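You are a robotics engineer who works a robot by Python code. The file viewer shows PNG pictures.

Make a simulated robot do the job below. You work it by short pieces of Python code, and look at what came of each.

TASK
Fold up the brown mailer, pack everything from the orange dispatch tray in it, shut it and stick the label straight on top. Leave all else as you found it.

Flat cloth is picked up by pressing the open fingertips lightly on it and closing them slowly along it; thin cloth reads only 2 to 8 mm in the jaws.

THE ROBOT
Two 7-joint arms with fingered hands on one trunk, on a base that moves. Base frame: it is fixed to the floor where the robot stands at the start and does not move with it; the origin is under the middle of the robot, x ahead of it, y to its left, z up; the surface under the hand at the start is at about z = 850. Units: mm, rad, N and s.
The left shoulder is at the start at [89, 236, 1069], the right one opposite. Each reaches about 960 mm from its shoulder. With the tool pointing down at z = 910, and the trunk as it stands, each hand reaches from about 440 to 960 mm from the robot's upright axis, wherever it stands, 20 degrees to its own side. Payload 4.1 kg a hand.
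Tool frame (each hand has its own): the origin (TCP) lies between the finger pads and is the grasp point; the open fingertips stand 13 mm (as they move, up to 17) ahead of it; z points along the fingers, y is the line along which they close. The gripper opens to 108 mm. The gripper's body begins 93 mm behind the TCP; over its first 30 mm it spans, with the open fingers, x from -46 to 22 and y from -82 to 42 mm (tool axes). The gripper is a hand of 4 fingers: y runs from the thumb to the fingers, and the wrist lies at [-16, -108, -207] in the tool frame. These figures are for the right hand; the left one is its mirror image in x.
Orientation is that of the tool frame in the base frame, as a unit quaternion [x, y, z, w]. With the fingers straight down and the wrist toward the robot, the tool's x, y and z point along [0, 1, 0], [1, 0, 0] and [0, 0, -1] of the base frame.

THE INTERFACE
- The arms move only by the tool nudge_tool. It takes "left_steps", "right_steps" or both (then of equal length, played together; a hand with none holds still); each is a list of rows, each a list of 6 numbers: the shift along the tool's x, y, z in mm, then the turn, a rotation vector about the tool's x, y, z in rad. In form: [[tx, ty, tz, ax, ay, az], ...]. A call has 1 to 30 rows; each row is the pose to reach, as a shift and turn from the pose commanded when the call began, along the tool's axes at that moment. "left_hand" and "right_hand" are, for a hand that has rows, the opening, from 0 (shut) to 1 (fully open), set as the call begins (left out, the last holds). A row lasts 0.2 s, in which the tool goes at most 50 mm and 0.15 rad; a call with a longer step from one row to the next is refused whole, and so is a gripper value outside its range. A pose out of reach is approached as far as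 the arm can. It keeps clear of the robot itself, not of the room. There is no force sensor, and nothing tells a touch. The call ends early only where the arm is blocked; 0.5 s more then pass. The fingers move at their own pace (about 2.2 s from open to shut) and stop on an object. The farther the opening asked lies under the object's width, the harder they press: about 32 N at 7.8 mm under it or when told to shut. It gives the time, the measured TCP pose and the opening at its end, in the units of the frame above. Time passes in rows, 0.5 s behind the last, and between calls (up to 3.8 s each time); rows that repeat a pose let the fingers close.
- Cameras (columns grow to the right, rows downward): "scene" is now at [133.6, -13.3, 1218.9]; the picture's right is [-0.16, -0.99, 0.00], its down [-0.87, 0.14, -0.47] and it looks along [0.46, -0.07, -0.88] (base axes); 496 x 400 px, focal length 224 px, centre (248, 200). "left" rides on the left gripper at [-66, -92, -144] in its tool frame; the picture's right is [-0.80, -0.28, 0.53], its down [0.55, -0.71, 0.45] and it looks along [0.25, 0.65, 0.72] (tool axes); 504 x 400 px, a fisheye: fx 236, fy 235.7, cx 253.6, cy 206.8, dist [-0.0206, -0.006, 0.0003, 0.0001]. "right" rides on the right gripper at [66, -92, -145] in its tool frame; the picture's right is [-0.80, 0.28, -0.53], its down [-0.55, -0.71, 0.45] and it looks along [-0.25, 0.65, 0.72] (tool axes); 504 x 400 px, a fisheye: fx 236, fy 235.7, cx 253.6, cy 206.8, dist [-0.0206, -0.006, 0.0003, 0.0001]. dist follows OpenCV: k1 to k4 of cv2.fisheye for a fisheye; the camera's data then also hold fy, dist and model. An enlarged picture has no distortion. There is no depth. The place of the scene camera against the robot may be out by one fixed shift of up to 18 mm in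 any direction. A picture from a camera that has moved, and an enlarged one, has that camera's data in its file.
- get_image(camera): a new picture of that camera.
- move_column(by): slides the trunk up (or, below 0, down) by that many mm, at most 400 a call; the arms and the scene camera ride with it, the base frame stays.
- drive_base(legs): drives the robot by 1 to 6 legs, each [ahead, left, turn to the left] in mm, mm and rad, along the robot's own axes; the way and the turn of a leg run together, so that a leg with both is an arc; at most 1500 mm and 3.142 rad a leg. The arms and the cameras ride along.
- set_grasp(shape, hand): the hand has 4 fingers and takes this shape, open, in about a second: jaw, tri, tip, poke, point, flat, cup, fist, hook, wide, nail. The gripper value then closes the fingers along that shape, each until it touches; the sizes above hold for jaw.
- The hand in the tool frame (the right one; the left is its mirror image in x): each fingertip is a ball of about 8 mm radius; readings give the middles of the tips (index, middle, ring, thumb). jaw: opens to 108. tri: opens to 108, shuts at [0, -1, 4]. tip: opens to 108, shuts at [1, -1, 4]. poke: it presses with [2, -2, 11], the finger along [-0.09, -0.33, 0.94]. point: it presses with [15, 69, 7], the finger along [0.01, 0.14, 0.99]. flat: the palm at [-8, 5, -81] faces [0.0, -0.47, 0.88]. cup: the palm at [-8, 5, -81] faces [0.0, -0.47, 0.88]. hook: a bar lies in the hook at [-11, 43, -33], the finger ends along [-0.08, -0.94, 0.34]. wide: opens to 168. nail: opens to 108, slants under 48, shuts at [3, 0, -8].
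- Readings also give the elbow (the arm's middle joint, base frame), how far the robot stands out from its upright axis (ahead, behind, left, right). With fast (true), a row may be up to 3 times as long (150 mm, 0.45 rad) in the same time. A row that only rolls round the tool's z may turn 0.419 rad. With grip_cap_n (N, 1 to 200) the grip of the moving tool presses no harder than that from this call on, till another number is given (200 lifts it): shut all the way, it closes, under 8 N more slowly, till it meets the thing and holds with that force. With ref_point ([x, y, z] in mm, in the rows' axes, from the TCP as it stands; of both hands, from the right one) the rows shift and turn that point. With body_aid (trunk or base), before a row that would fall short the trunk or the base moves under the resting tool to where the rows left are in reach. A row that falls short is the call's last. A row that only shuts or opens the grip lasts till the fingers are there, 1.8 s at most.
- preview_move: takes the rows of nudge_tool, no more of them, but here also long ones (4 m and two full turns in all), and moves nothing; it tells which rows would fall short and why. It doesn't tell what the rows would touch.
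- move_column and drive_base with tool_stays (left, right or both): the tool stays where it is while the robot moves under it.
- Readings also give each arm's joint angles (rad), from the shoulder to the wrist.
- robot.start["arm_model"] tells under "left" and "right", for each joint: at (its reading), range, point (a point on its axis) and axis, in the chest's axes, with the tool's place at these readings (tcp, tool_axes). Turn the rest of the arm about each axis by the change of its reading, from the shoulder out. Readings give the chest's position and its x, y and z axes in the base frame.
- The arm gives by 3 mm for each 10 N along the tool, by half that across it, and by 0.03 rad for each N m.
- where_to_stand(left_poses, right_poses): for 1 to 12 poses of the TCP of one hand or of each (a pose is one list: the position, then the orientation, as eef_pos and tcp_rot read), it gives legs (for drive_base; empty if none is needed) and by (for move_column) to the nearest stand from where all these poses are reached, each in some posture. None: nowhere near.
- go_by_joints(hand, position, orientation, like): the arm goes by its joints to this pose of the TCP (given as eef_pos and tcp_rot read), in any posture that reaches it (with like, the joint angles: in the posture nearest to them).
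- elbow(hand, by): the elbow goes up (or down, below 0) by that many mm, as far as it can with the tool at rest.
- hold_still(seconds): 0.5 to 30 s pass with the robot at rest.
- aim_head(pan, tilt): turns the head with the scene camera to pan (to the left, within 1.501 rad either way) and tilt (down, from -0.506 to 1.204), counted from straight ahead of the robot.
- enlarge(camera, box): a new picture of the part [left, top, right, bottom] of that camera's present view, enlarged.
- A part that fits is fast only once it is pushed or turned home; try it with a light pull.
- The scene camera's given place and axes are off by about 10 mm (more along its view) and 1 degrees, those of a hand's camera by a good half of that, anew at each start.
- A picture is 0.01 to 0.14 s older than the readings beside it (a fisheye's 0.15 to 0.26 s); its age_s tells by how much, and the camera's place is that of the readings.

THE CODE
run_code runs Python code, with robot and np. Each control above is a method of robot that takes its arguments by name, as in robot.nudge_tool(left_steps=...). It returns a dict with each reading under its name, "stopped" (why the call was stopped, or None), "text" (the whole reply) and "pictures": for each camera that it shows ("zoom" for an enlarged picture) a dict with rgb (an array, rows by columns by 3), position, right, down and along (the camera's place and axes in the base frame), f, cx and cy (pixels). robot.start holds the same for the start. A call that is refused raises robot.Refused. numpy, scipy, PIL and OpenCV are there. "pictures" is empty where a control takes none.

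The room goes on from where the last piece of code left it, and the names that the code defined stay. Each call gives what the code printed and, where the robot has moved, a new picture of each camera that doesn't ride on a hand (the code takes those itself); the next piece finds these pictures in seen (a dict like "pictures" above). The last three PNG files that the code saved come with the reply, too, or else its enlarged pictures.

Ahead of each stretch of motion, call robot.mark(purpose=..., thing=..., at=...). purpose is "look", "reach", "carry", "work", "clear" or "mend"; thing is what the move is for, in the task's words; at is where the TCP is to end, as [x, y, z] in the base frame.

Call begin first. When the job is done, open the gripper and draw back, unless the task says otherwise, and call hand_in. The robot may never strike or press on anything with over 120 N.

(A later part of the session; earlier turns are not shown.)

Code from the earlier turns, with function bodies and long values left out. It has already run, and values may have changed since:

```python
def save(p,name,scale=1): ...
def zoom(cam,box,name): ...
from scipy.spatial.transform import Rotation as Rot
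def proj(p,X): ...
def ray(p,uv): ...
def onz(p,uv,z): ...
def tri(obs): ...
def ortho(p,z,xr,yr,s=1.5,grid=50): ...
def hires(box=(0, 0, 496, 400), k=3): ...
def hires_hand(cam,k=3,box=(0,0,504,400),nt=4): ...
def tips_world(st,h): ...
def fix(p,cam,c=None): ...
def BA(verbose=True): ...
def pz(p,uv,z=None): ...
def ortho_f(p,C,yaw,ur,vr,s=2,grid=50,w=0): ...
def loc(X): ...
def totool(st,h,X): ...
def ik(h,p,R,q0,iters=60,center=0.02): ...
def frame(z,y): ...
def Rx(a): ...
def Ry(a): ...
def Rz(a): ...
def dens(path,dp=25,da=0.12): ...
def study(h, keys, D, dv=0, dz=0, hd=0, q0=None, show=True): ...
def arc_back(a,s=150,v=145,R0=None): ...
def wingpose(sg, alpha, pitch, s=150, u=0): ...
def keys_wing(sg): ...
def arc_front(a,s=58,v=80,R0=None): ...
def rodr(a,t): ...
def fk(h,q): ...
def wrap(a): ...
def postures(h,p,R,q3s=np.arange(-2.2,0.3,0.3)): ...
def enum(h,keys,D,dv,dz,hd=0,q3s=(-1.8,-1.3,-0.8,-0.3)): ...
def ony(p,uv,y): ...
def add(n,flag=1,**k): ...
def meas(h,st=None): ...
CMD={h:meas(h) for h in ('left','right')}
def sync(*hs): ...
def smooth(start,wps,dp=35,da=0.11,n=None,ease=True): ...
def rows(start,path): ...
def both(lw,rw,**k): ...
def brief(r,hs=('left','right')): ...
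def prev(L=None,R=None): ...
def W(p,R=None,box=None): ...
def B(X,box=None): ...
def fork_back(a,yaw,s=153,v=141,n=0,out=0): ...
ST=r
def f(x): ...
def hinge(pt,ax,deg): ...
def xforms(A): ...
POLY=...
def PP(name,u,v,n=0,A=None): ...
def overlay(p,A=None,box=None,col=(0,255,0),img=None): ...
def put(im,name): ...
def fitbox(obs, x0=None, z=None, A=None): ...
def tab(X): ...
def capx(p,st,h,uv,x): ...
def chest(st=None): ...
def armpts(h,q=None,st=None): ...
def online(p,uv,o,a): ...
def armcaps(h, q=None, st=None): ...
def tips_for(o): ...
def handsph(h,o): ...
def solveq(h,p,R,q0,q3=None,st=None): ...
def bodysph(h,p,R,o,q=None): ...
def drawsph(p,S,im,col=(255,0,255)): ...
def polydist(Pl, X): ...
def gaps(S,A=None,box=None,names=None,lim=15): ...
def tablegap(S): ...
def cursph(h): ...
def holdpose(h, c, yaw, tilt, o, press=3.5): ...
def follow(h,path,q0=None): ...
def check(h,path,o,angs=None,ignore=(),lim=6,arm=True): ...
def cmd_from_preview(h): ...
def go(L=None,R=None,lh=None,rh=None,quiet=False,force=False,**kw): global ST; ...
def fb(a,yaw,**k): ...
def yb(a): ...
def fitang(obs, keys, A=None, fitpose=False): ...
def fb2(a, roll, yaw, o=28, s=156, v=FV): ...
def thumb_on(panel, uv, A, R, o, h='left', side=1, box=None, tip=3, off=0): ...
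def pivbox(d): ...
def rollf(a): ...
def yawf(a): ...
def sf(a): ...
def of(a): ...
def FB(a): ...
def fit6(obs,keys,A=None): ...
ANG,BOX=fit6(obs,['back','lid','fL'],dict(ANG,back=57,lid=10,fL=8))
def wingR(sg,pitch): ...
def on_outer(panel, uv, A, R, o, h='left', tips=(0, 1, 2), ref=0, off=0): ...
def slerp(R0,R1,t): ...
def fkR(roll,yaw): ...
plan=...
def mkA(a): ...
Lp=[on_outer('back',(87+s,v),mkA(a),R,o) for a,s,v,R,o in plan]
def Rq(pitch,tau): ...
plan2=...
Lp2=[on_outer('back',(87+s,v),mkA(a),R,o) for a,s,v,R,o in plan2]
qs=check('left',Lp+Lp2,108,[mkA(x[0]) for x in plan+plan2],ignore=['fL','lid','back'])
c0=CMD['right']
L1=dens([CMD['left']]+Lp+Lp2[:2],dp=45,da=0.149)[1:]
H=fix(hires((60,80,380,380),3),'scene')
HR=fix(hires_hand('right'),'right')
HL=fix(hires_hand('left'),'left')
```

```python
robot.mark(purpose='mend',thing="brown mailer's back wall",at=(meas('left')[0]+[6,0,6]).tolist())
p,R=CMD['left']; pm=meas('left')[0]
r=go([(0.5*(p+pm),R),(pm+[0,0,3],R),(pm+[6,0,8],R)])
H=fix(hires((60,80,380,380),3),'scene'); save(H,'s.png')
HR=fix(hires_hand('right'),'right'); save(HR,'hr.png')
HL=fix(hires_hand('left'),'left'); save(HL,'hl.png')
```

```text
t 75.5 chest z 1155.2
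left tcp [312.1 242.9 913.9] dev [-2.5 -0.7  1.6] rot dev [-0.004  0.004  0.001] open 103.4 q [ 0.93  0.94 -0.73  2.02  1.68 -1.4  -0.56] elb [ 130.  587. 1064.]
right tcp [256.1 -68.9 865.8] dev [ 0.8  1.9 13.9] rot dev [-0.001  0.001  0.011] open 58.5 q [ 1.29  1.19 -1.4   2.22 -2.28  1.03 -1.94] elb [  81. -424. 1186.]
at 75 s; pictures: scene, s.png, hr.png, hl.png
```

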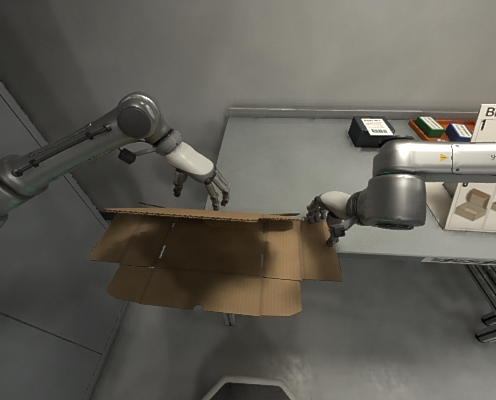

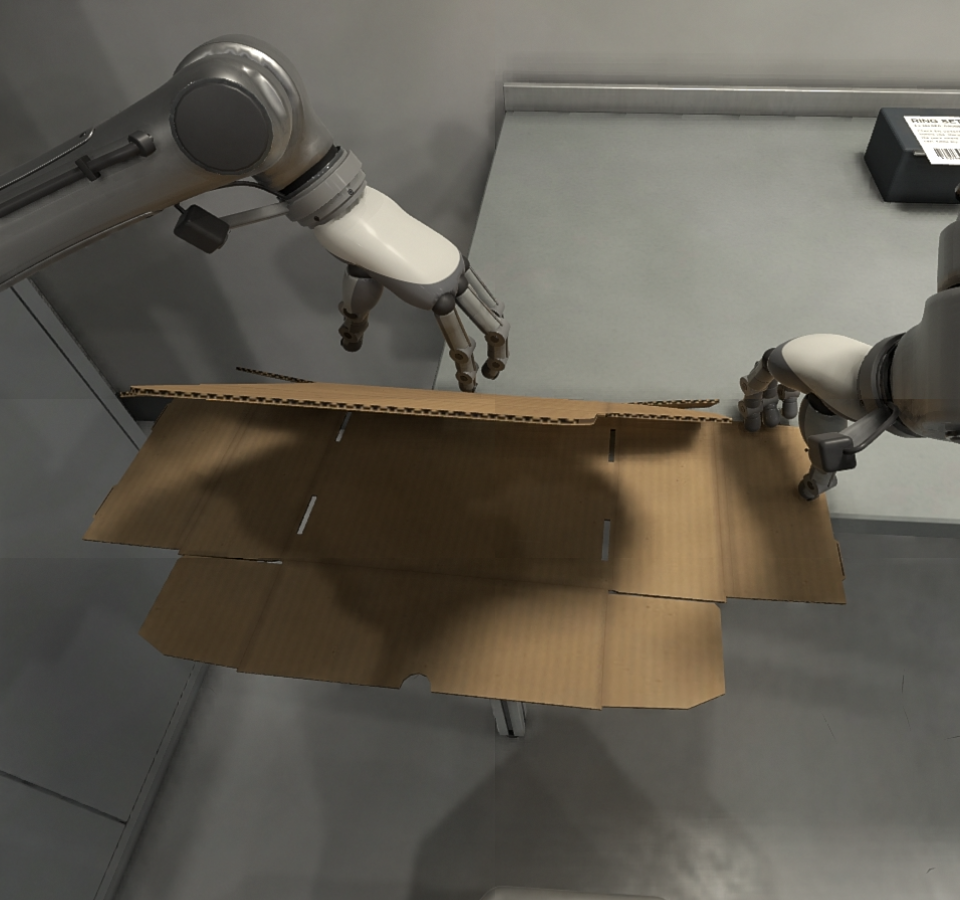

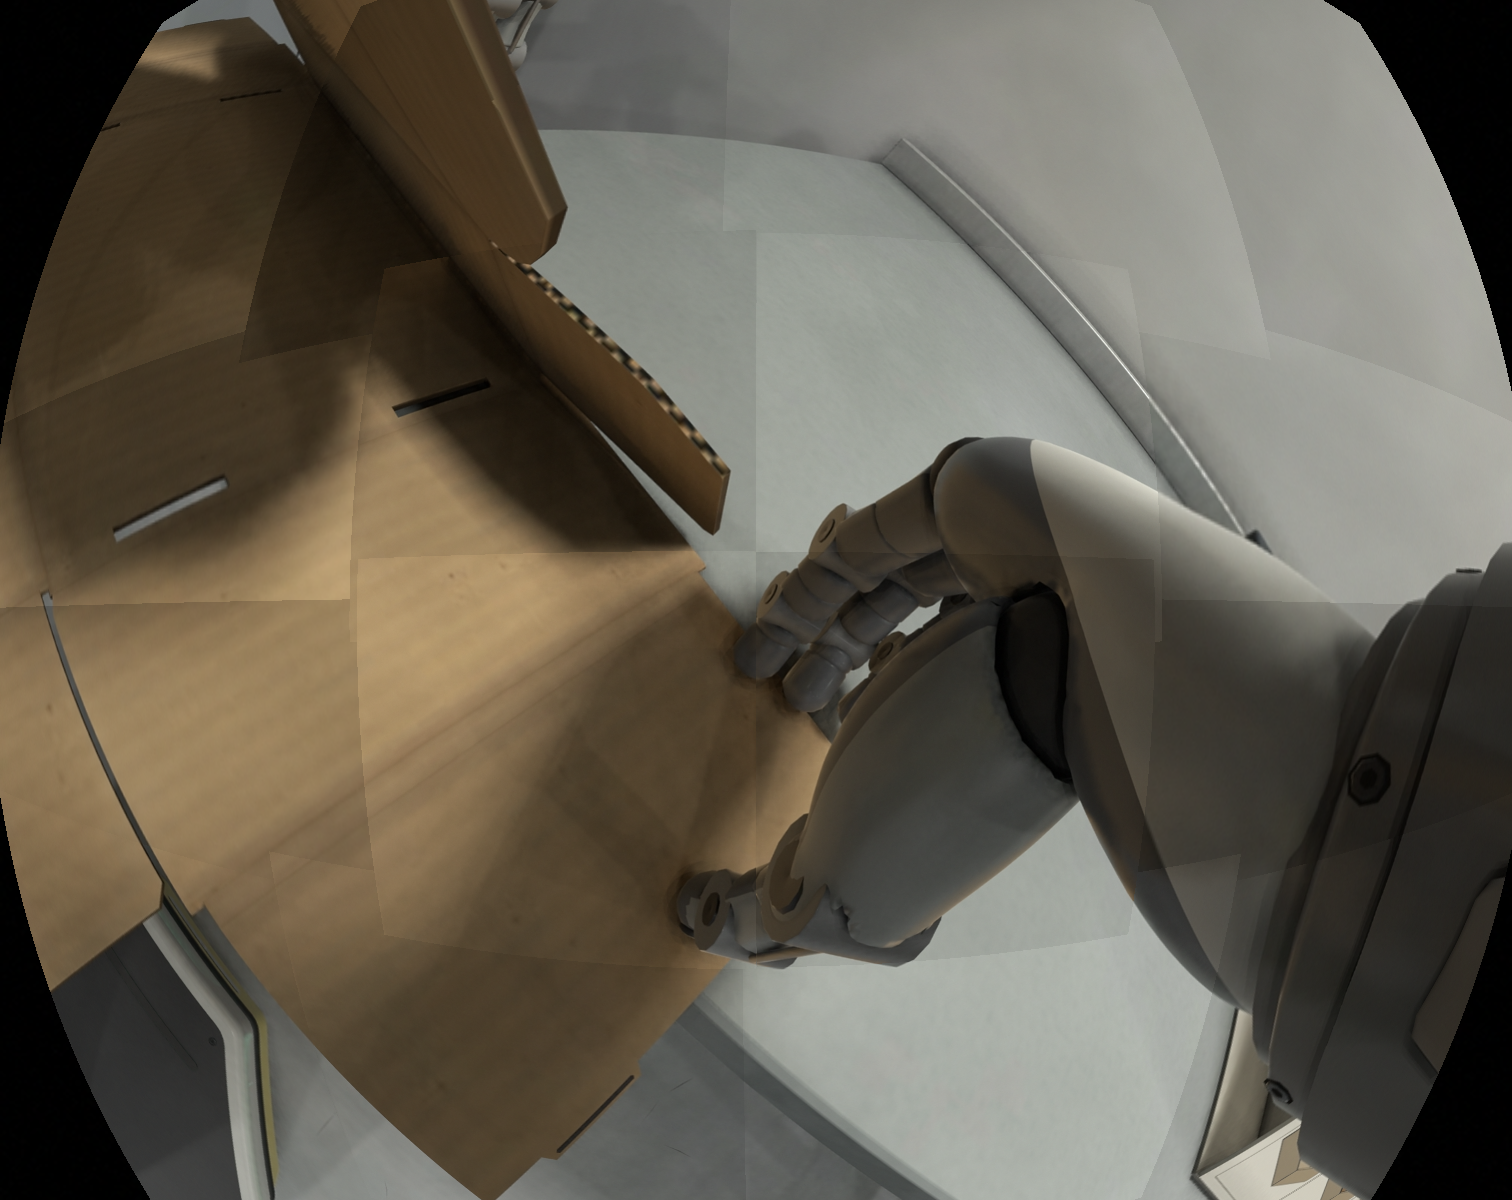

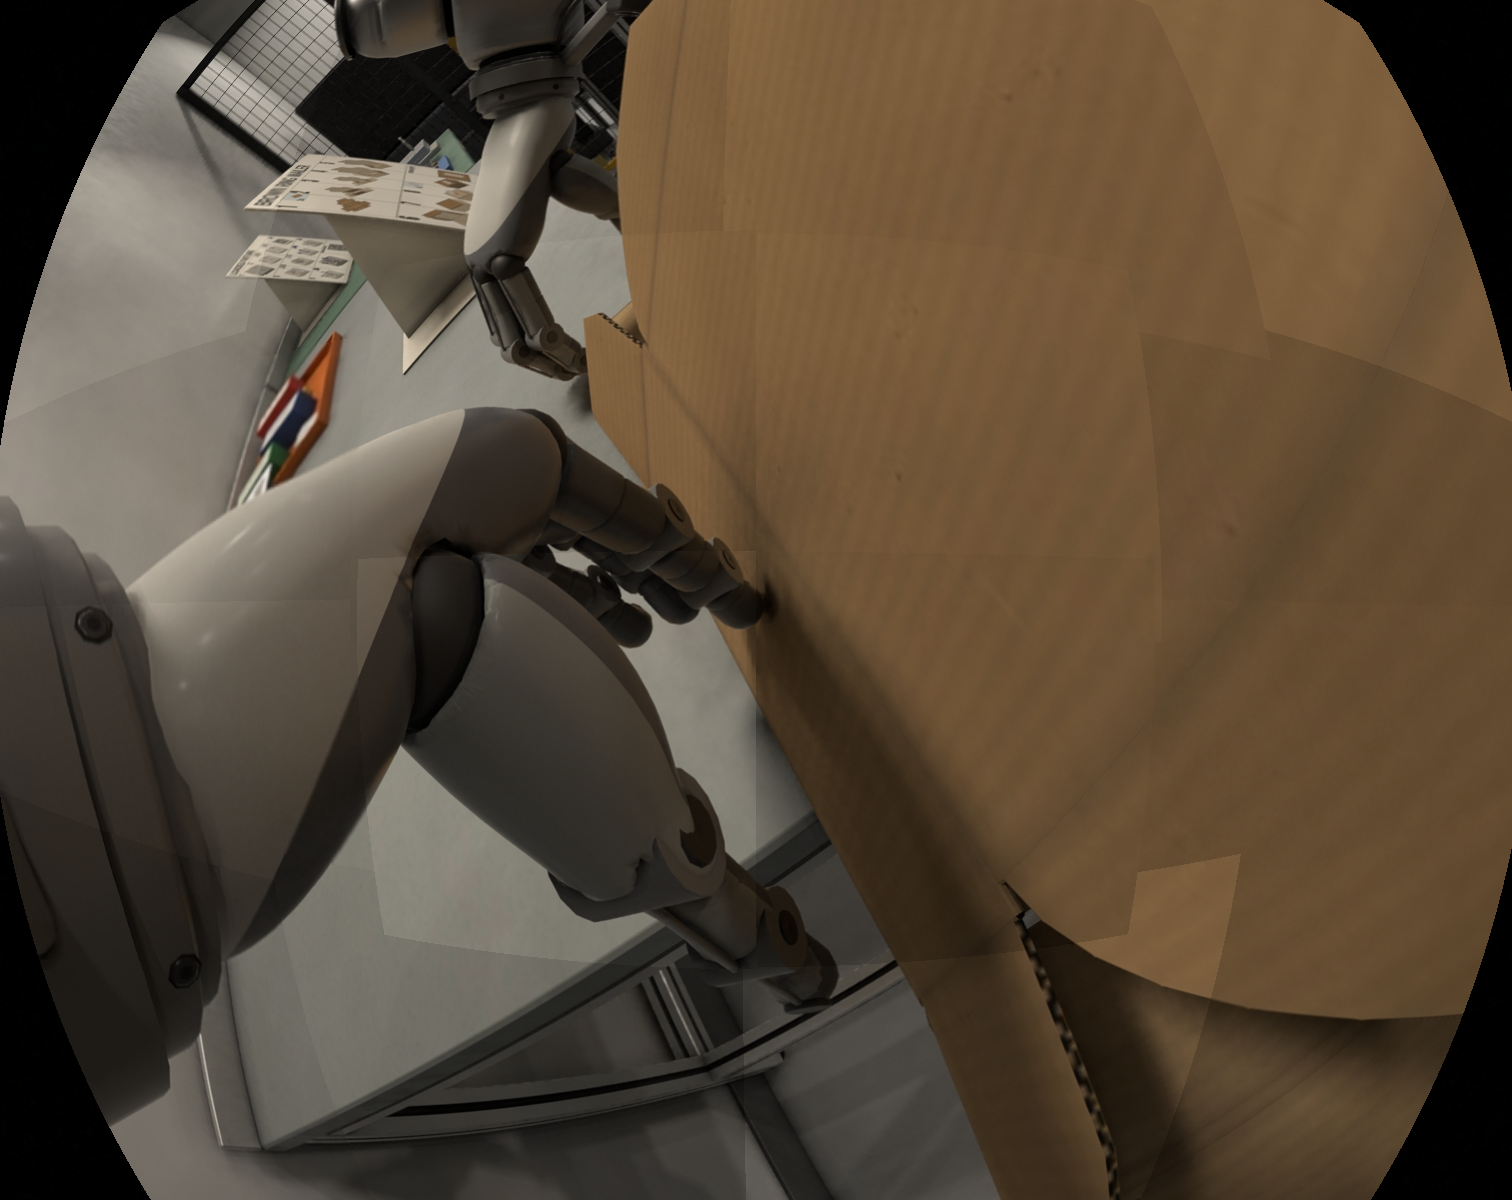

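```python
obs=[(HR,'base',(46,-122),(441,398)),(HR,'base',(-46,-122),(171,509)),(HR,'base',(46,122),(251,95)),(H,'eFR',(-151.5,-207.5),(724,694)),(H,'front',(-169,-125),(602,709)),(H,'front',(-169,125),(237,670)),(H,'base',(-46,122),(307,515)),(H,'base',(-46,-122),(606,540)),(H,'tR',(-81,-299),(846,603)),
(HR,'eBR',(151.5,-207.5),(729,471)),(HR,'eBR',(94,-207.5),(717,532)),(HR,'back',(169,-125),(505,252)),(HR,'fR',(243,-190.5),(563,207)),(HL,'back',(169,125),(1018,918)),(HL,'back',(169,-125),(645,345)),(H,'eBL',(151.5,207.5),(237,369)),(H,'eBR',(151.5,-207.5),(719,402)),(H,'fR',(306.5,-190.5),(731,420))]
ANG,BOX=fit6(obs,['back','lid','eBR','eBL'],dict(ANG,back=128,lid=5,eBR=-8,eBL=-8))
print(tab(BOX[0]),[B(t).round() for t in tips_world(ST,'left')],[B(t).round() for t in tips_world(ST,'right')])
```

```text
{'back': 125.6, 'lid': 7.0, 'eBR': -6.4, 'eBL': -6.3} xy [235.4 199.5] yaw -4.7 dz,pitch,roll [-0.5  0.2 -0.3] res [  3.   0.  -1.  -1.   1.   2.   0.  -0.  -3.   0.  -0.   2.  -1.   0.  -0.   0.  -0.   1.   1.   3.   1.   1. -10. -21.   1.   1.   1.   1.  -2.   0.  -1.
  -0.  -0.  -2.  -2.  -1.]
[ 14.9 -45.8] [array([60.,  4., 50.]), array([ 77., -12.,  51.]), array([ 95., -14.,  54.]), array([ 87., 110.,  65.])] [array([  75., -244.,    9.]), array([  82., -261.,    9.]), array([  89., -277.,   13.]), array([   9., -283.,    9.])]
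at 75 s; pictures: none, as the robot has not moved
```

```python
def touch(h,panel,uv,A,R,o,ref=0,side=-1,off=0,sph=None):
    """pose (box frame) with fingertip 'ref' over uv of the panel, moved along the normal till the hand just touches that face"""
    T=xforms(A)[panel]; tp=tips_for(o)*([-1,1,1] if h=='left' else 1); nrm=T[:3,2]*side
    c=(T@[uv[0],uv[1],-0.75,1])[:3]-R@tp[ref]; S=handsph(h,o)
    if sph is not None: S=S[sph]
    Xl=(c+S[:,:3]@R.T-T[:3,3])@T[:3,:3]; e=polydist(POLY[panel],Xl[:,:2]); m=e<S[:,3]+0.75
    d=(np.sqrt((S[m,3]+0.75)**2-e[m]**2)-(Xl[m,2]+0.75)*side).max()
    return c+nrm*(d+off),R
FING=list(range(36))
def Rside(sg,pitch,yaw=0,lean=0):
    # hand from the side sg, pitched down; yaw>0 points it away from the robot; lean>0 tips its top away from the robot
    return Rz(sg*yaw)@Ry(lean)@wingR(sg,pitch)
AE=dict(ANG,eBL=-6,lid=7)
pl=[(122,'back',66,25,Rside(1,90,0,3),95),(118,'back',65,60,Rside(1,82,0,7),80),(112,'back',62,95,Rside(1,74,0,11),65),(104,'back',56,120,Rside(1,66,0,15),50),(92,'eBL',46,150,Rside(1,58,4,17),35),(78,'eBL',36,178,Rside(1,51,9,18),20),(62,'eBL',30,196,Rside(1,45,14,16),8)]
Lp=[W(*touch('left',pn,(87+s,v),dict(AE,back=a),R,o,sph=FING)) for a,pn,s,v,R,o in pl]
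qs=check('left',Lp,[x[5] for x in pl],[dict(AE,back=x[0]) for x in pl],ignore=['back','eBL'],lim=10)
for x,p,(q,e) in zip(pl,Lp,qs): print(x[0],B(p[0]).round(),gaps(bodysph('left',*p,x[5],q),dict(AE,back=x[0]),lim=8),q.round(2))
prev(L=Lp)
```

```text
left 7 rows; tight: {'lid': (7.6, 1, 0)} | q end [ 0.5   0.8  -0.09  1.26  2.2  -1.45 -1.07] elbow y 594.0 628.0
122 [69. 80. 64.] {'back': (0.0, 0), 'lid': (7.6, 1)} [ 0.85  1.01 -0.66  1.99  1.78 -1.34 -0.59]
118 [ 73. 108.  57.] {'back': (0.0, 0), 'eBL': (1.0, 36)} [ 0.79  1.04 -0.59  1.86  1.95 -1.35 -0.74]
112 [ 80. 135.  52.] {'back': (-0.0, 0), 'eBL': (-6.0, 36)} [ 0.74  1.03 -0.53  1.7   2.1  -1.4  -0.87]
104 [ 89. 152.  44.] {'back': (0.0, 0), 'eBL': (-8.3, 36)} [ 0.71  0.98 -0.47  1.53  2.2  -1.47 -0.95]
92 [101. 173.  34.] {'eBL': (-7.1, 38)} [ 0.63  0.92 -0.34  1.41  2.23 -1.49 -0.98]
78 [113. 193.  22.] {'eBL': (-1.0, 37)} [ 0.55  0.87 -0.2   1.33  2.22 -1.49 -1.  ]
62 [131. 205.   6.] {'eBL': (-0.0, 5)} [ 0.5   0.8  -0.09  1.26  2.2  -1.45 -1.07]
every row is in reach
left fingertips at the last pose, as now bent (base frame): [[388.0, 356.0, 890.0], [411.0, 351.0, 896.0], [428.0, 357.0, 894.0], [371.0, 435.0, 814.0]]
at 75 s; pictures: scene
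```

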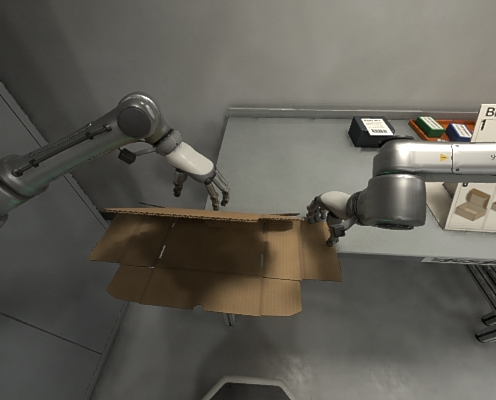

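```python
pl=[(121,'back',68,25,Rside(1,92,0,4),95),(115,'back',68,55,Rside(1,86,0,9),82),(108,'back',68,85,Rside(1,79,0,14),68),(100,'back',68,112,Rside(1,72,0,18),55),(92,'eBL',64,138,Rside(1,65,3,20),42),(83,'eBL',58,162,Rside(1,58,7,20),30),(73,'eBL',52,183,Rside(1,51,11,18),18),(60,'eBL',48,196,Rside(1,45,14,16),6)]
Lp=[W(*touch('left',pn,(87+s,v),dict(AE,back=a),R,o,sph=FING)) for a,pn,s,v,R,o in pl]
qs=follow('left',Lp)
for x,p,(q,e) in zip(pl,Lp,qs): print(x[0],B(p[0]).round(),gaps(bodysph('left',*p,x[5],q),dict(AE,back=x[0]),lim=8),q.round(2))
robot.mark(purpose='reach',thing="brown mailer's left back ear",at=Lp[-1][0].tolist())
r=go(dens([CMD['left']]+Lp,dp=45,da=0.149)[1:],lh=0.04)
ANG.update(back=70)
H=fix(hires((60,50,380,350),3),'scene'); put(overlay(H),'s.png')
HR=fix(hires_hand('right'),'right'); put(overlay(HR),'hr.png')
HL=fix(hires_hand('left'),'left'); put(overlay(HL),'hl.png')
```

```text
121 [69. 80. 68.] {'back': (-0.0, 0), 'lid': (6.4, 1)} [ 0.89  1.01 -0.68  1.98  1.78 -1.38 -0.56]
115 [ 76. 104.  64.] {'back': (-0.0, 0), 'lid': (6.3, 1), 'eBL': (5.3, 36)} [ 0.85  1.02 -0.64  1.84  1.93 -1.4  -0.68]
108 [ 82. 127.  61.] {'back': (-0.0, 0), 'lid': (6.0, 1), 'eBL': (-1.5, 36)} [ 0.82  1.01 -0.59  1.69  2.07 -1.45 -0.78]
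100 [ 91. 147.  59.] {'back': (-0.0, 0), 'lid': (5.5, 1), 'eBL': (-5.1, 36), 'fL': (7.5, 1)} [ 0.8   0.99 -0.54  1.54  2.17 -1.5  -0.86]
92 [ 99. 165.  53.] {'back': (6.8, 0), 'eBL': (-7.0, 36)} [ 0.73  0.96 -0.44  1.44  2.22 -1.51 -0.88]
83 [110. 182.  45.] {'eBL': (-6.0, 37)} [ 0.64  0.92 -0.31  1.38  2.22 -1.5  -0.91]
73 [121. 197.  35.] {'eBL': (-0.0, 2)} [ 0.55  0.87 -0.18  1.34  2.21 -1.47 -0.96]
60 [136. 205.  24.] {'eBL': (0.0, 2)} [ 0.51  0.8  -0.08  1.28  2.2  -1.46 -1.03]
t 79.1 chest z 1157.2
left tcp [387.4 393.6 877.1] dev [-0.4  0.9  0.4] rot dev [-0.001  0.005  0.   ] open 3.1 q [ 0.54  0.92 -0.26  1.27  2.37 -1.36 -1.12] elb [ 45. 614. 980.]
right tcp [256.1 -68.9 865.7] dev [ 0.8  1.9 13.8] rot dev [-0.003 -0.005  0.009] open 57.9 q [ 1.28  1.18 -1.4   2.22 -2.3   1.03 -1.93] elb [  83. -424. 1186.]
at 79 s; pictures: scene, s.png, hr.png, hl.png
```

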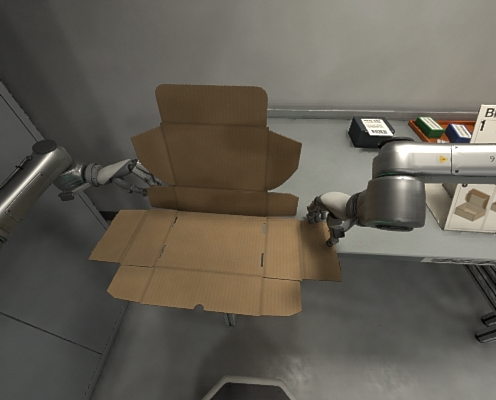

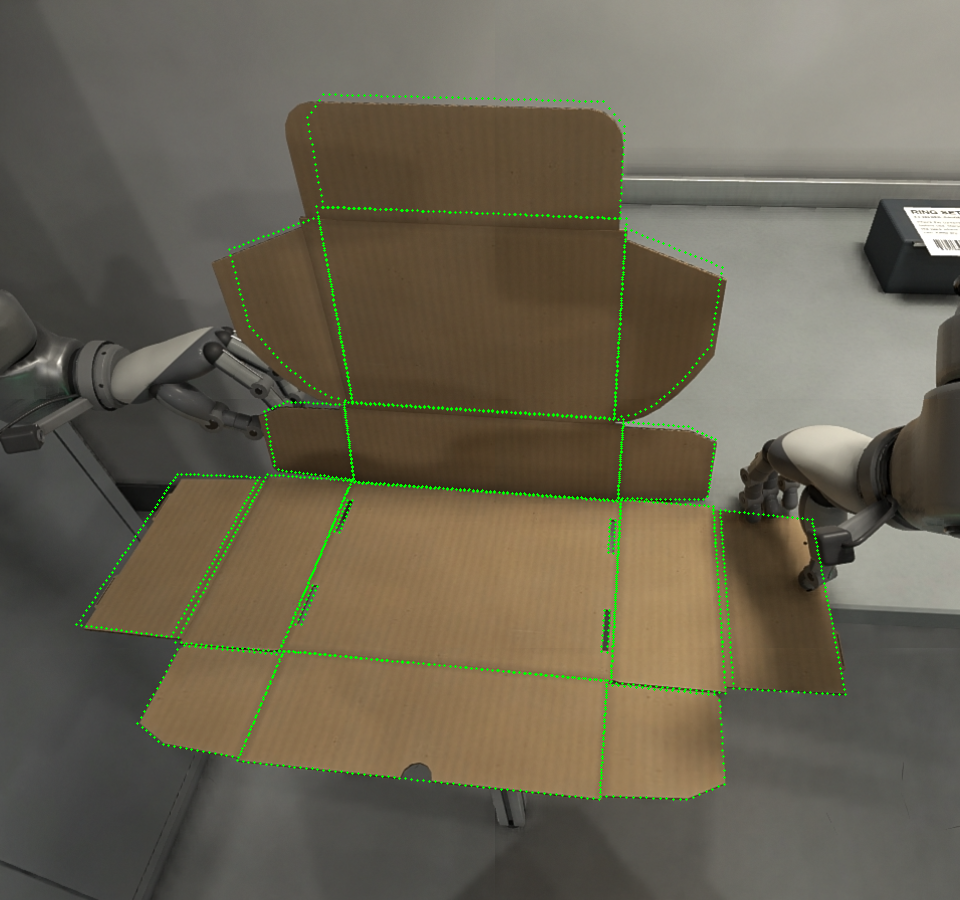

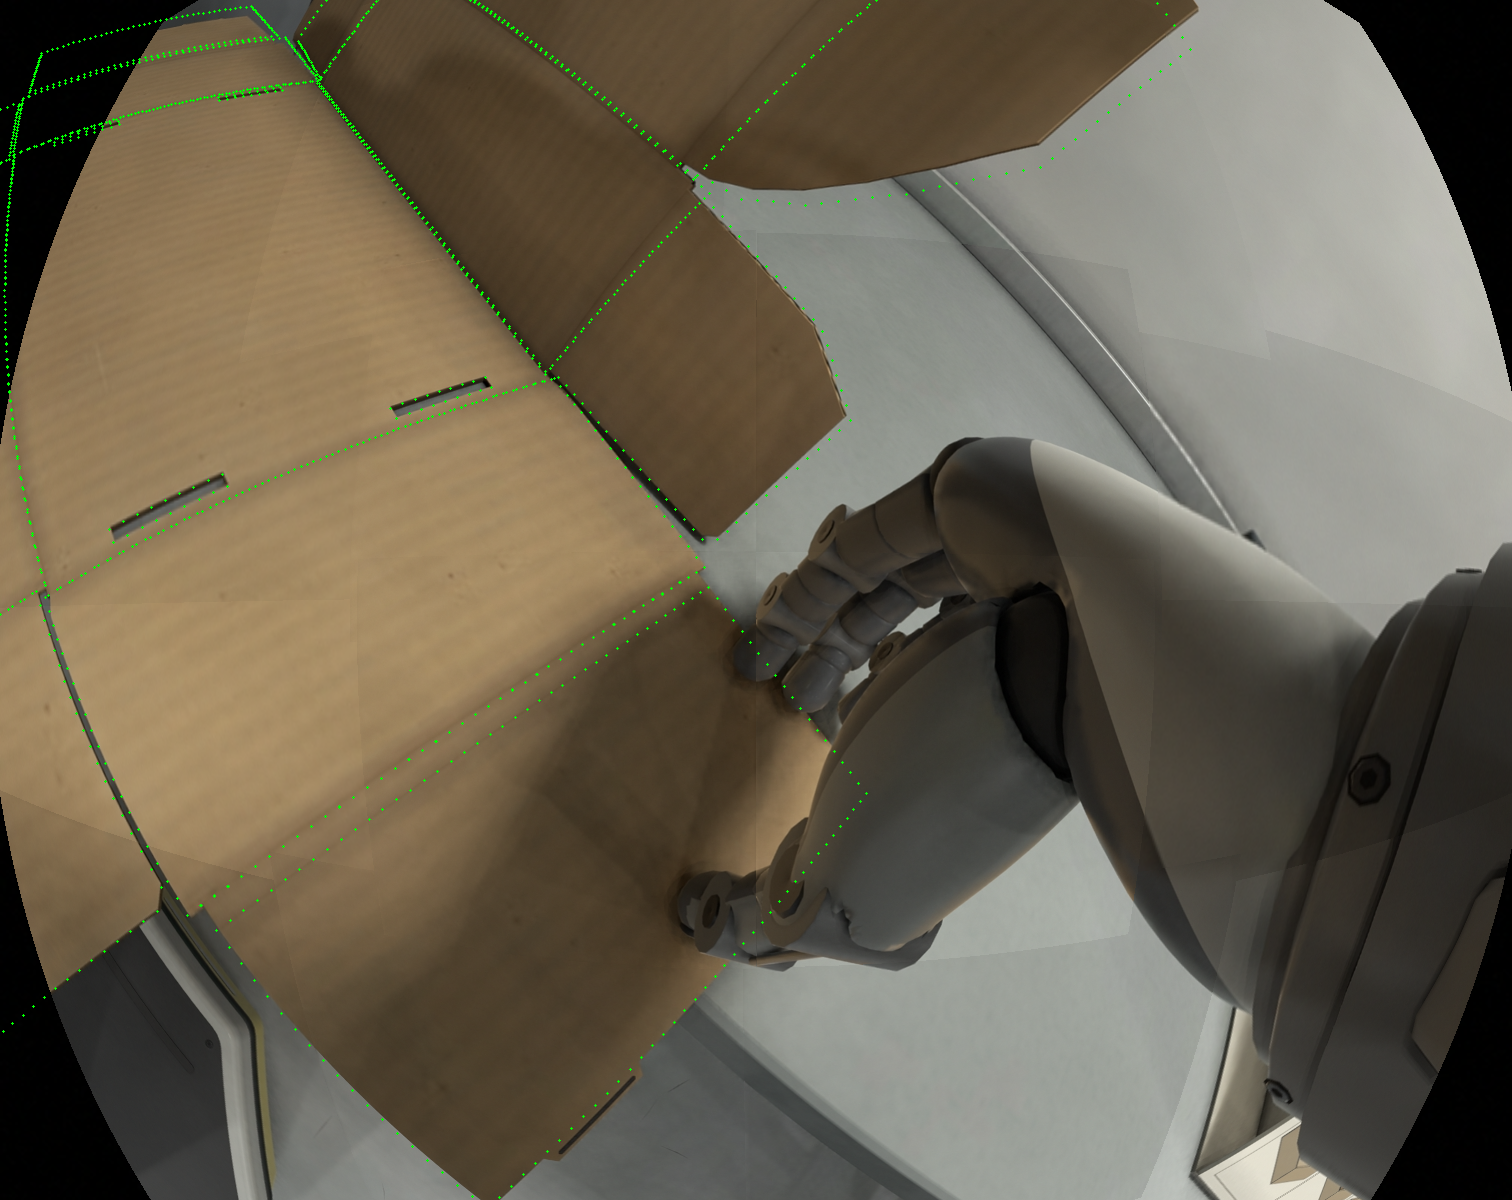

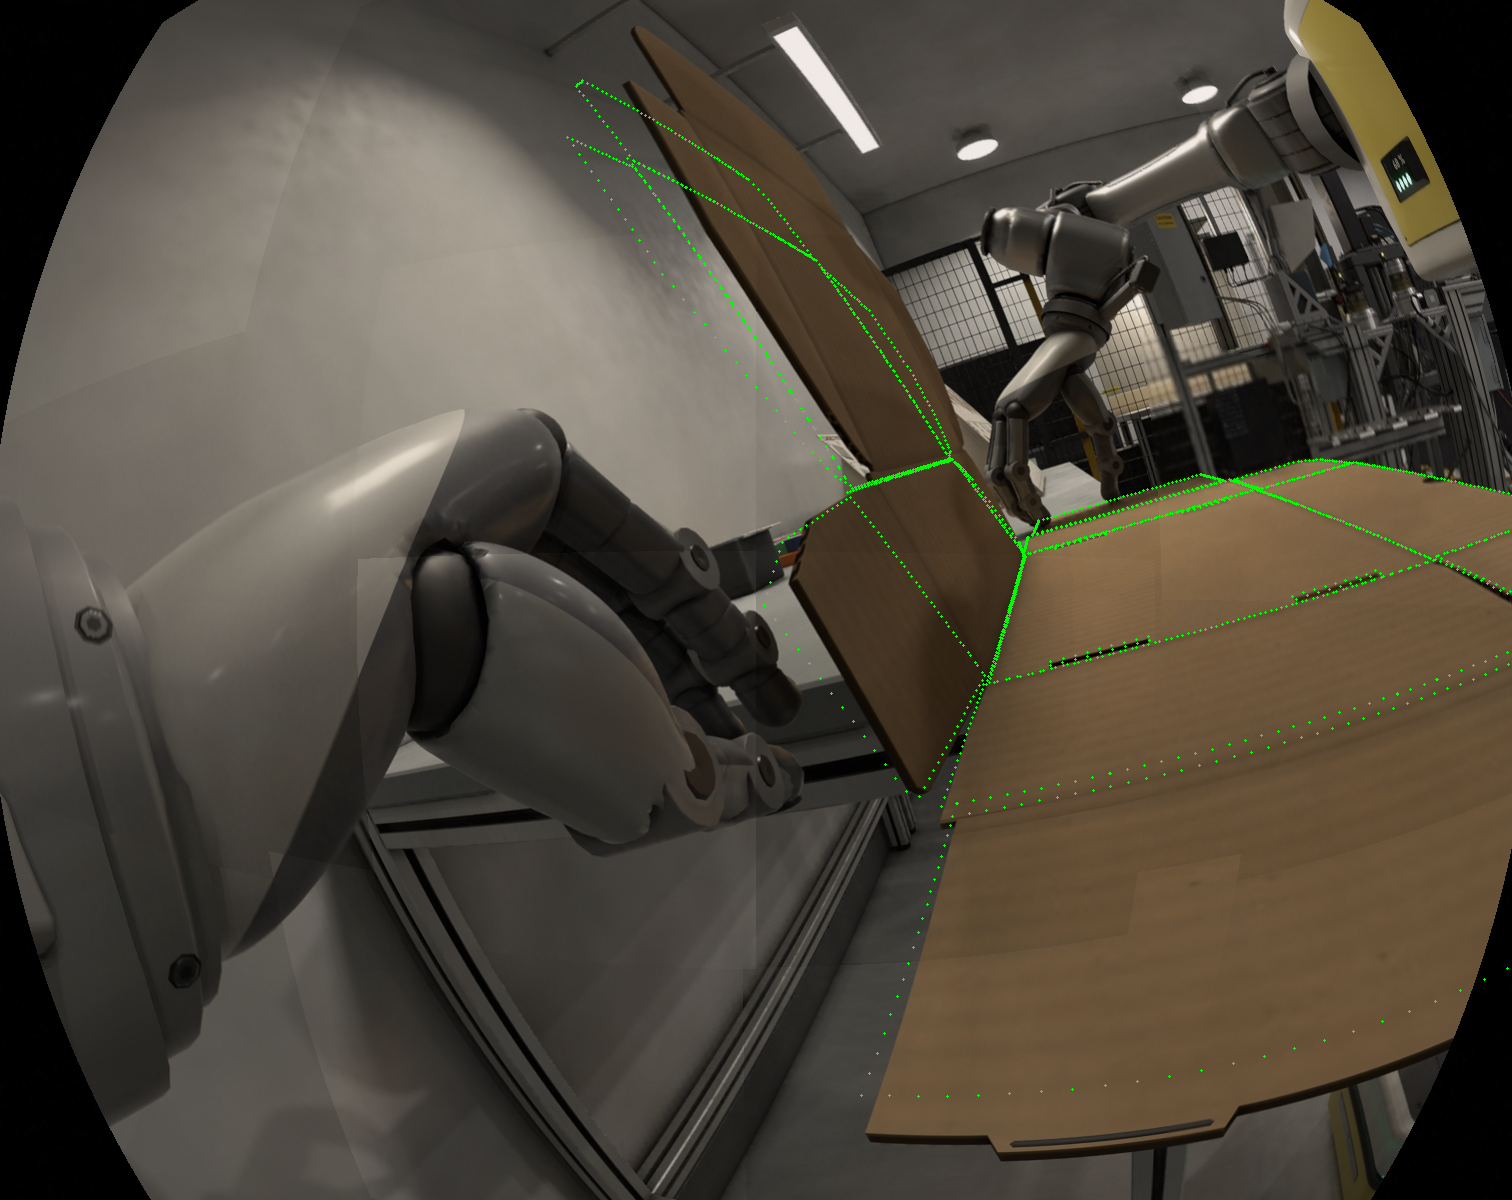

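```python
def touch_w(h,panel,vv,A,R,o,wt,ref=0,u0=87,sg=1,**k):
    # like touch, but the place along the crease is chosen so that the TCP is at height wt
    s=35
    for _ in range(5):
        p,_R=touch(h,panel,(sg*(u0+s),vv),A,R,o,ref=ref,**k); s+=(wt-p[2])
    return p,R
ANG.update(back=75,lid=7,eBL=-3)
seq=[(76,-3),(84,2),(88,14),(88,28),(86,42),(84,56),(82,70),(80,84),(78,98),(76,111),(74,123),(73,134),(72,144),(72,152)]
As=[dict(ANG,back=a,eBL=e) for a,e in seq]
Lp=[W(*touch_w('left','eBL',125+68,A,Rside(1,42,np.interp(A['eBL'],[0,70,152],[14,14,72]),np.interp(A['eBL'],[0,70],[10,0])),3,23)) for A in As]
qs=follow('left',Lp)
for A,p,(q,e) in zip(As,Lp,qs): print(A['back'],A['eBL'],B(p[0]).round(),gaps(bodysph('left',*p,3,q),A,lim=12),q.round(2),round(e))
prev(L=Lp)
```

```text
76 -3 [119. 202.  23.] {'eBL': (-0.0, 5)} [ 0.43  0.83 -0.07  1.37  2.27 -1.39 -1.15] 0
84 2 [104. 203.  23.] {'eBL': (-0.0, 5), 'sL': (10.0, 36)} [ 0.37  0.8   0.    1.44  2.23 -1.41 -1.11] 0
88 14 [ 87. 203.  23.] {'eBL': (0.0, 0), 'sL': (5.5, 36), 'pL': (6.5, 36), 'tL': (8.0, 37)} [ 0.32  0.79  0.06  1.51  2.2  -1.41 -1.1 ] 0
88 28 [ 70. 199.  23.] {'eBL': (0.0, 0), 'sL': (5.4, 36), 'pL': (7.9, 37), 'tL': (8.6, 37)} [ 0.26  0.77  0.11  1.59  2.18 -1.41 -1.1 ] 0
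86 42 [ 57. 192.  23.] {'eBL': (-0.0, 2), 'sL': (5.4, 36), 'pL': (8.9, 37), 'tL': (10.4, 38)} [ 0.22  0.75  0.14  1.66  2.16 -1.4  -1.11] 0
84 56 [ 46. 182.  23.] {'eBL': (-0.0, 2), 'sL': (5.3, 36), 'pL': (11.2, 38)} [ 0.18  0.73  0.15  1.73  2.14 -1.38 -1.11] 0
82 70 [ 37. 169.  23.] {'eBL': (-0.0, 2), 'sL': (5.3, 36)} [ 0.15  0.72  0.16  1.8   2.12 -1.35 -1.12] 0
80 84 [ 29. 154.  23.] {'eBL': (-0.0, 2), 'sL': (5.3, 36)} [ 0.02  0.69  0.17  1.99  2.   -1.14 -1.02] 0
78 98 [ 25. 137.  23.] {'base': (9.2, 36), 'eBL': (0.0, 2), 'sL': (5.3, 36)} [-0.07  0.66  0.13  2.16  1.8  -0.92 -0.88] 0
76 111 [ 26. 121.  23.] {'base': (5.3, 36), 'eBL': (-0.0, 0), 'sL': (5.9, 36)} [-0.14  0.63  0.05  2.29  1.5  -0.73 -0.68] 0
74 123 [ 29. 108.  23.] {'base': (5.3, 36), 'eBL': (0.0, 0), 'sL': (11.1, 38)} [-0.18  0.54 -0.05  2.37  1.11 -0.65 -0.44] 0
73 134 [35. 96. 23.] {'base': (5.3, 36), 'eBL': (-0.0, 0)} [-0.19  0.46 -0.16  2.4   0.71 -0.6  -0.2 ] 0
72 144 [42. 87. 23.] {'base': (5.3, 36), 'eBL': (-0.0, 0)} [-0.19  0.4  -0.27  2.39  0.33 -0.58  0.04] 0
72 152 [48. 80. 23.] {'base': (5.3, 36), 'eBL': (0.0, 0)} [-0.18  0.35 -0.34  2.35  0.04 -0.58  0.23] 0
every row is in reach
left fingertips at the last pose, as now bent (base frame): [[295.0, 264.0, 881.0], [302.0, 282.0, 882.0], [307.0, 299.0, 885.0], [285.0, 277.0, 866.0]]
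at 79 s; pictures: scene
```

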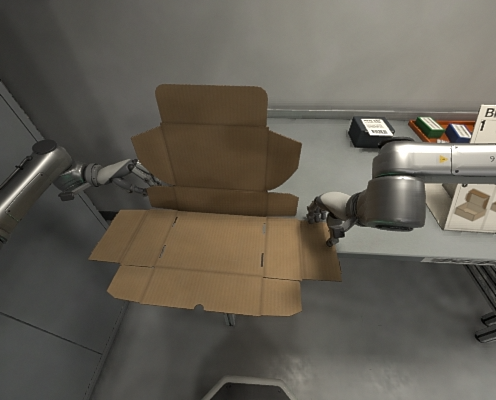

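```python
Lp=[W(*touch_w('left','eBL',125+68,A,Rside(1,42,np.interp(A['eBL'],[0,70,152],[14,14,65]),np.interp(A['eBL'],[0,70],[10,0])),3,23)) for A in As]
robot.mark(purpose='work',thing="brown mailer's left back ear",at=Lp[-1][0].tolist())
r=go(dens([CMD['left']]+Lp[:9],dp=45,da=0.149)[1:])
ANG=dict(As[8])
H=fix(hires((60,50,380,350),3),'scene'); put(overlay(H),'s.png')
HL=fix(hires_hand('left'),'left'); put(overlay(HL),'hl.png')
```

```text
t 81.9 chest z 1157.8
left tcp [272.1 335.5 875.9] dev [-0.3  1.9 -0.1] rot dev [-0.004  0.003  0.004] open 3.5 q [-0.02  1.06 -0.13  2.1   2.26 -0.59 -1.19] elb [-130.  678.  964.]
right tcp [255.8 -69.  866.1] dev [ 0.5  1.8 14.2] rot dev [ 0.001 -0.008  0.009] open 57.5 q [ 1.28  1.18 -1.4   2.22 -2.3   1.03 -1.94] elb [  81. -424. 1187.]
at 82 s; pictures: scene, s.png, hl.png
```

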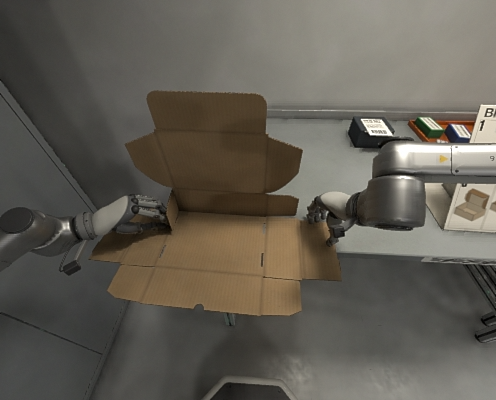

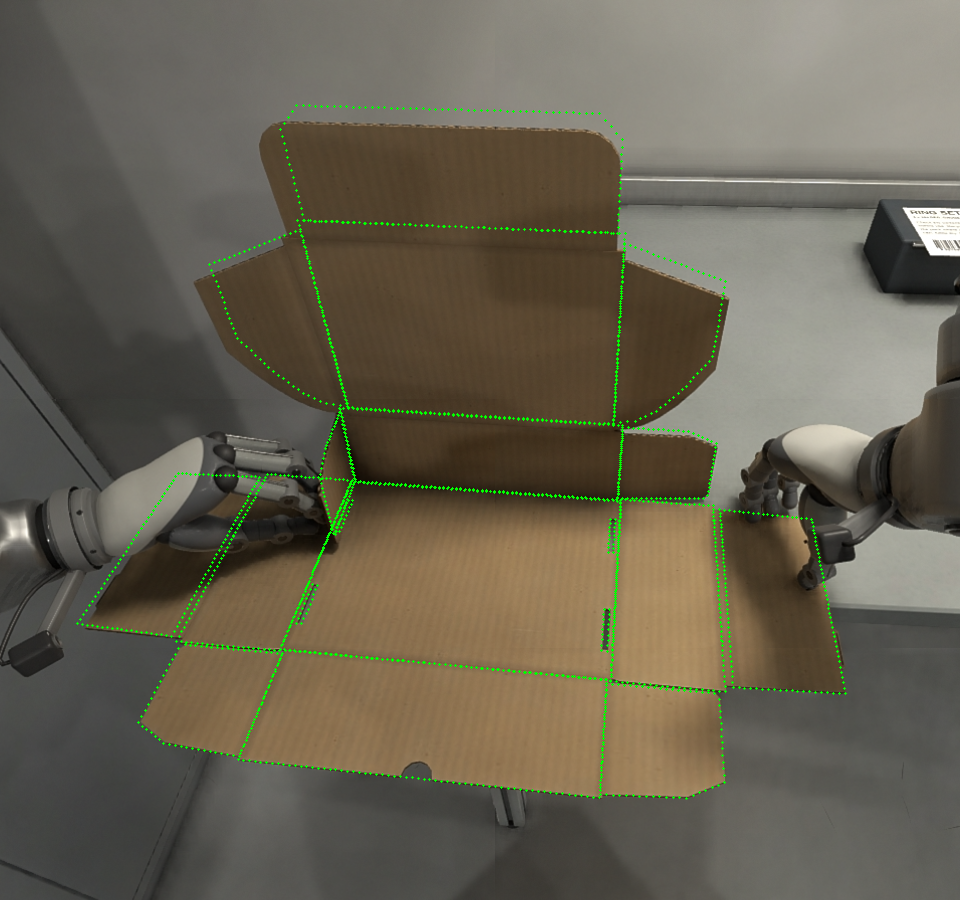

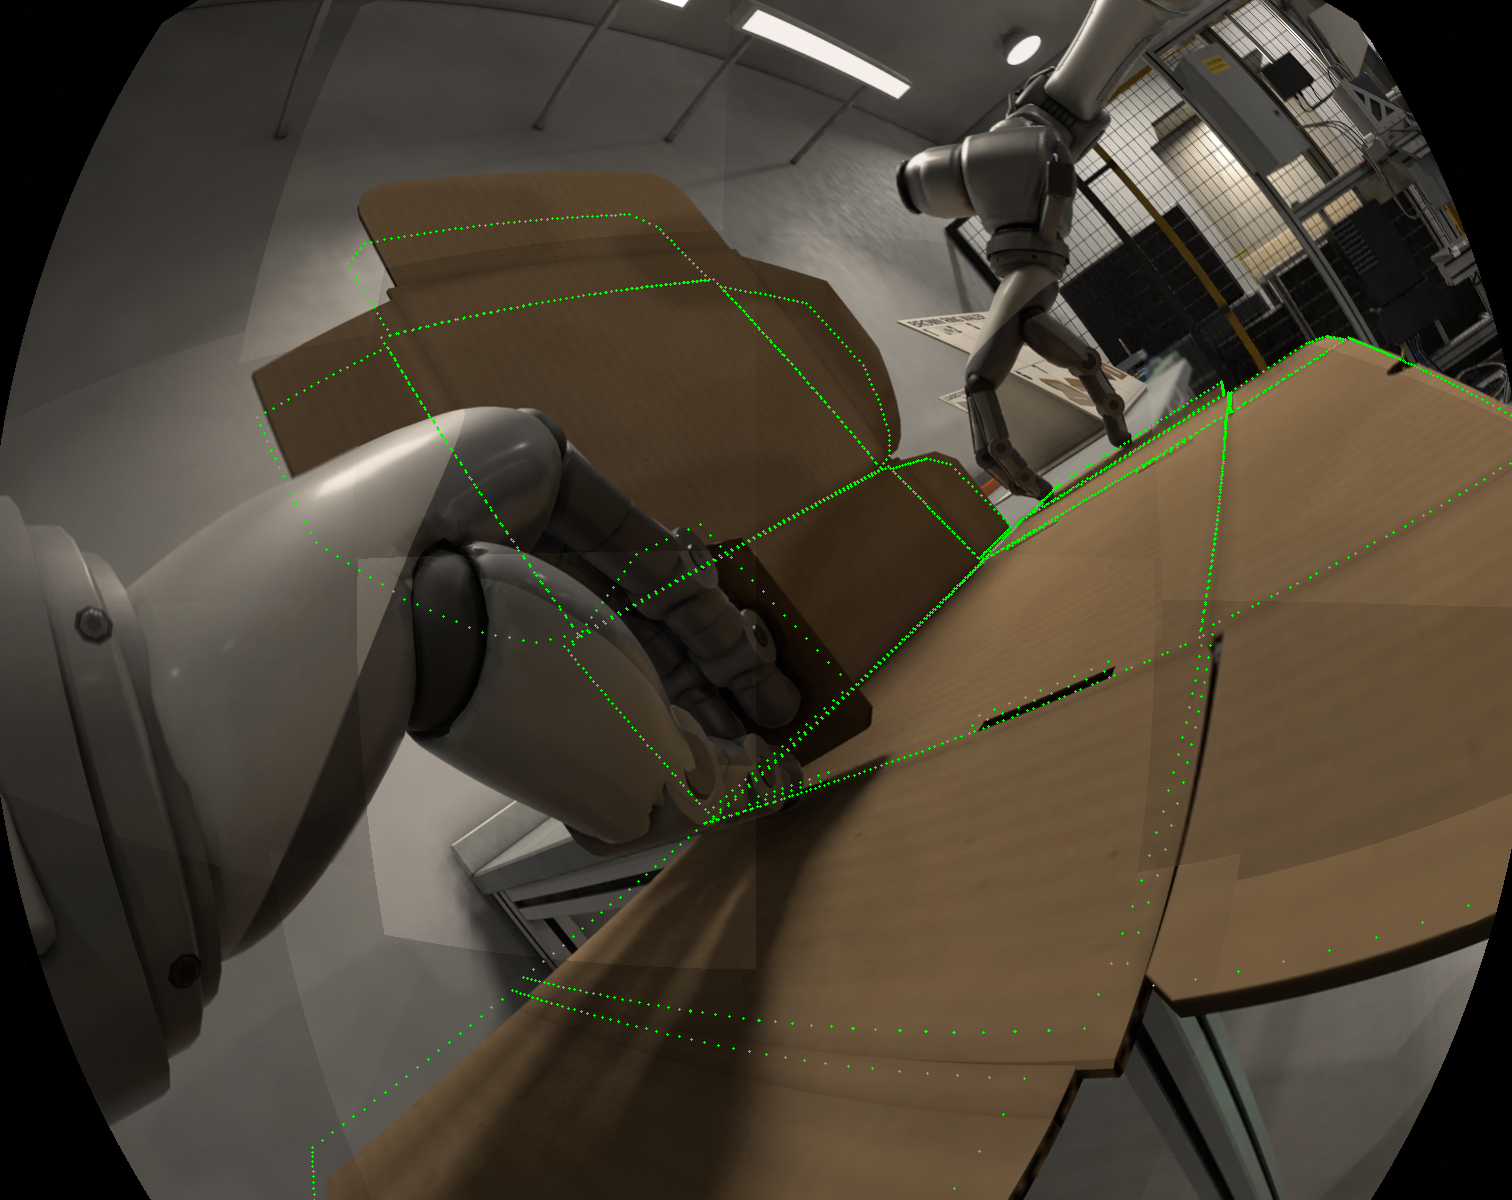

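```python
r=go(dens([CMD['left']]+Lp[9:],dp=45,da=0.149)[1:])
ANG=dict(As[-1])
H=fix(hires((110,130,310,300),5),'scene'); put(overlay(H),'s.png')
HL=fix(hires_hand('left'),'left'); put(overlay(HL),'hl.png')
HR=fix(hires_hand('right',box=(0,0,300,200)),'right'); put(overlay(HR),'hr.png')
```

```text
t 83.4 chest z 1159.5
left tcp [291.1 277.8 876.7] dev [-0.7  1.8  0.7] rot dev [-0.004  0.002  0.001] open 3.3 q [ 0.43  1.29 -0.92  2.43  2.59  0.71 -1.47] elb [ -29.  693. 1057.]
right tcp [255.9 -69.  865.9] dev [ 0.6  1.8 14. ] rot dev [ 0.001 -0.008  0.006] open 57.8 q [ 1.28  1.18 -1.4   2.22 -2.31  1.03 -1.93] elb [  82. -423. 1188.]
at 84 s; pictures: scene, s.png, hl.png, hr.png
```

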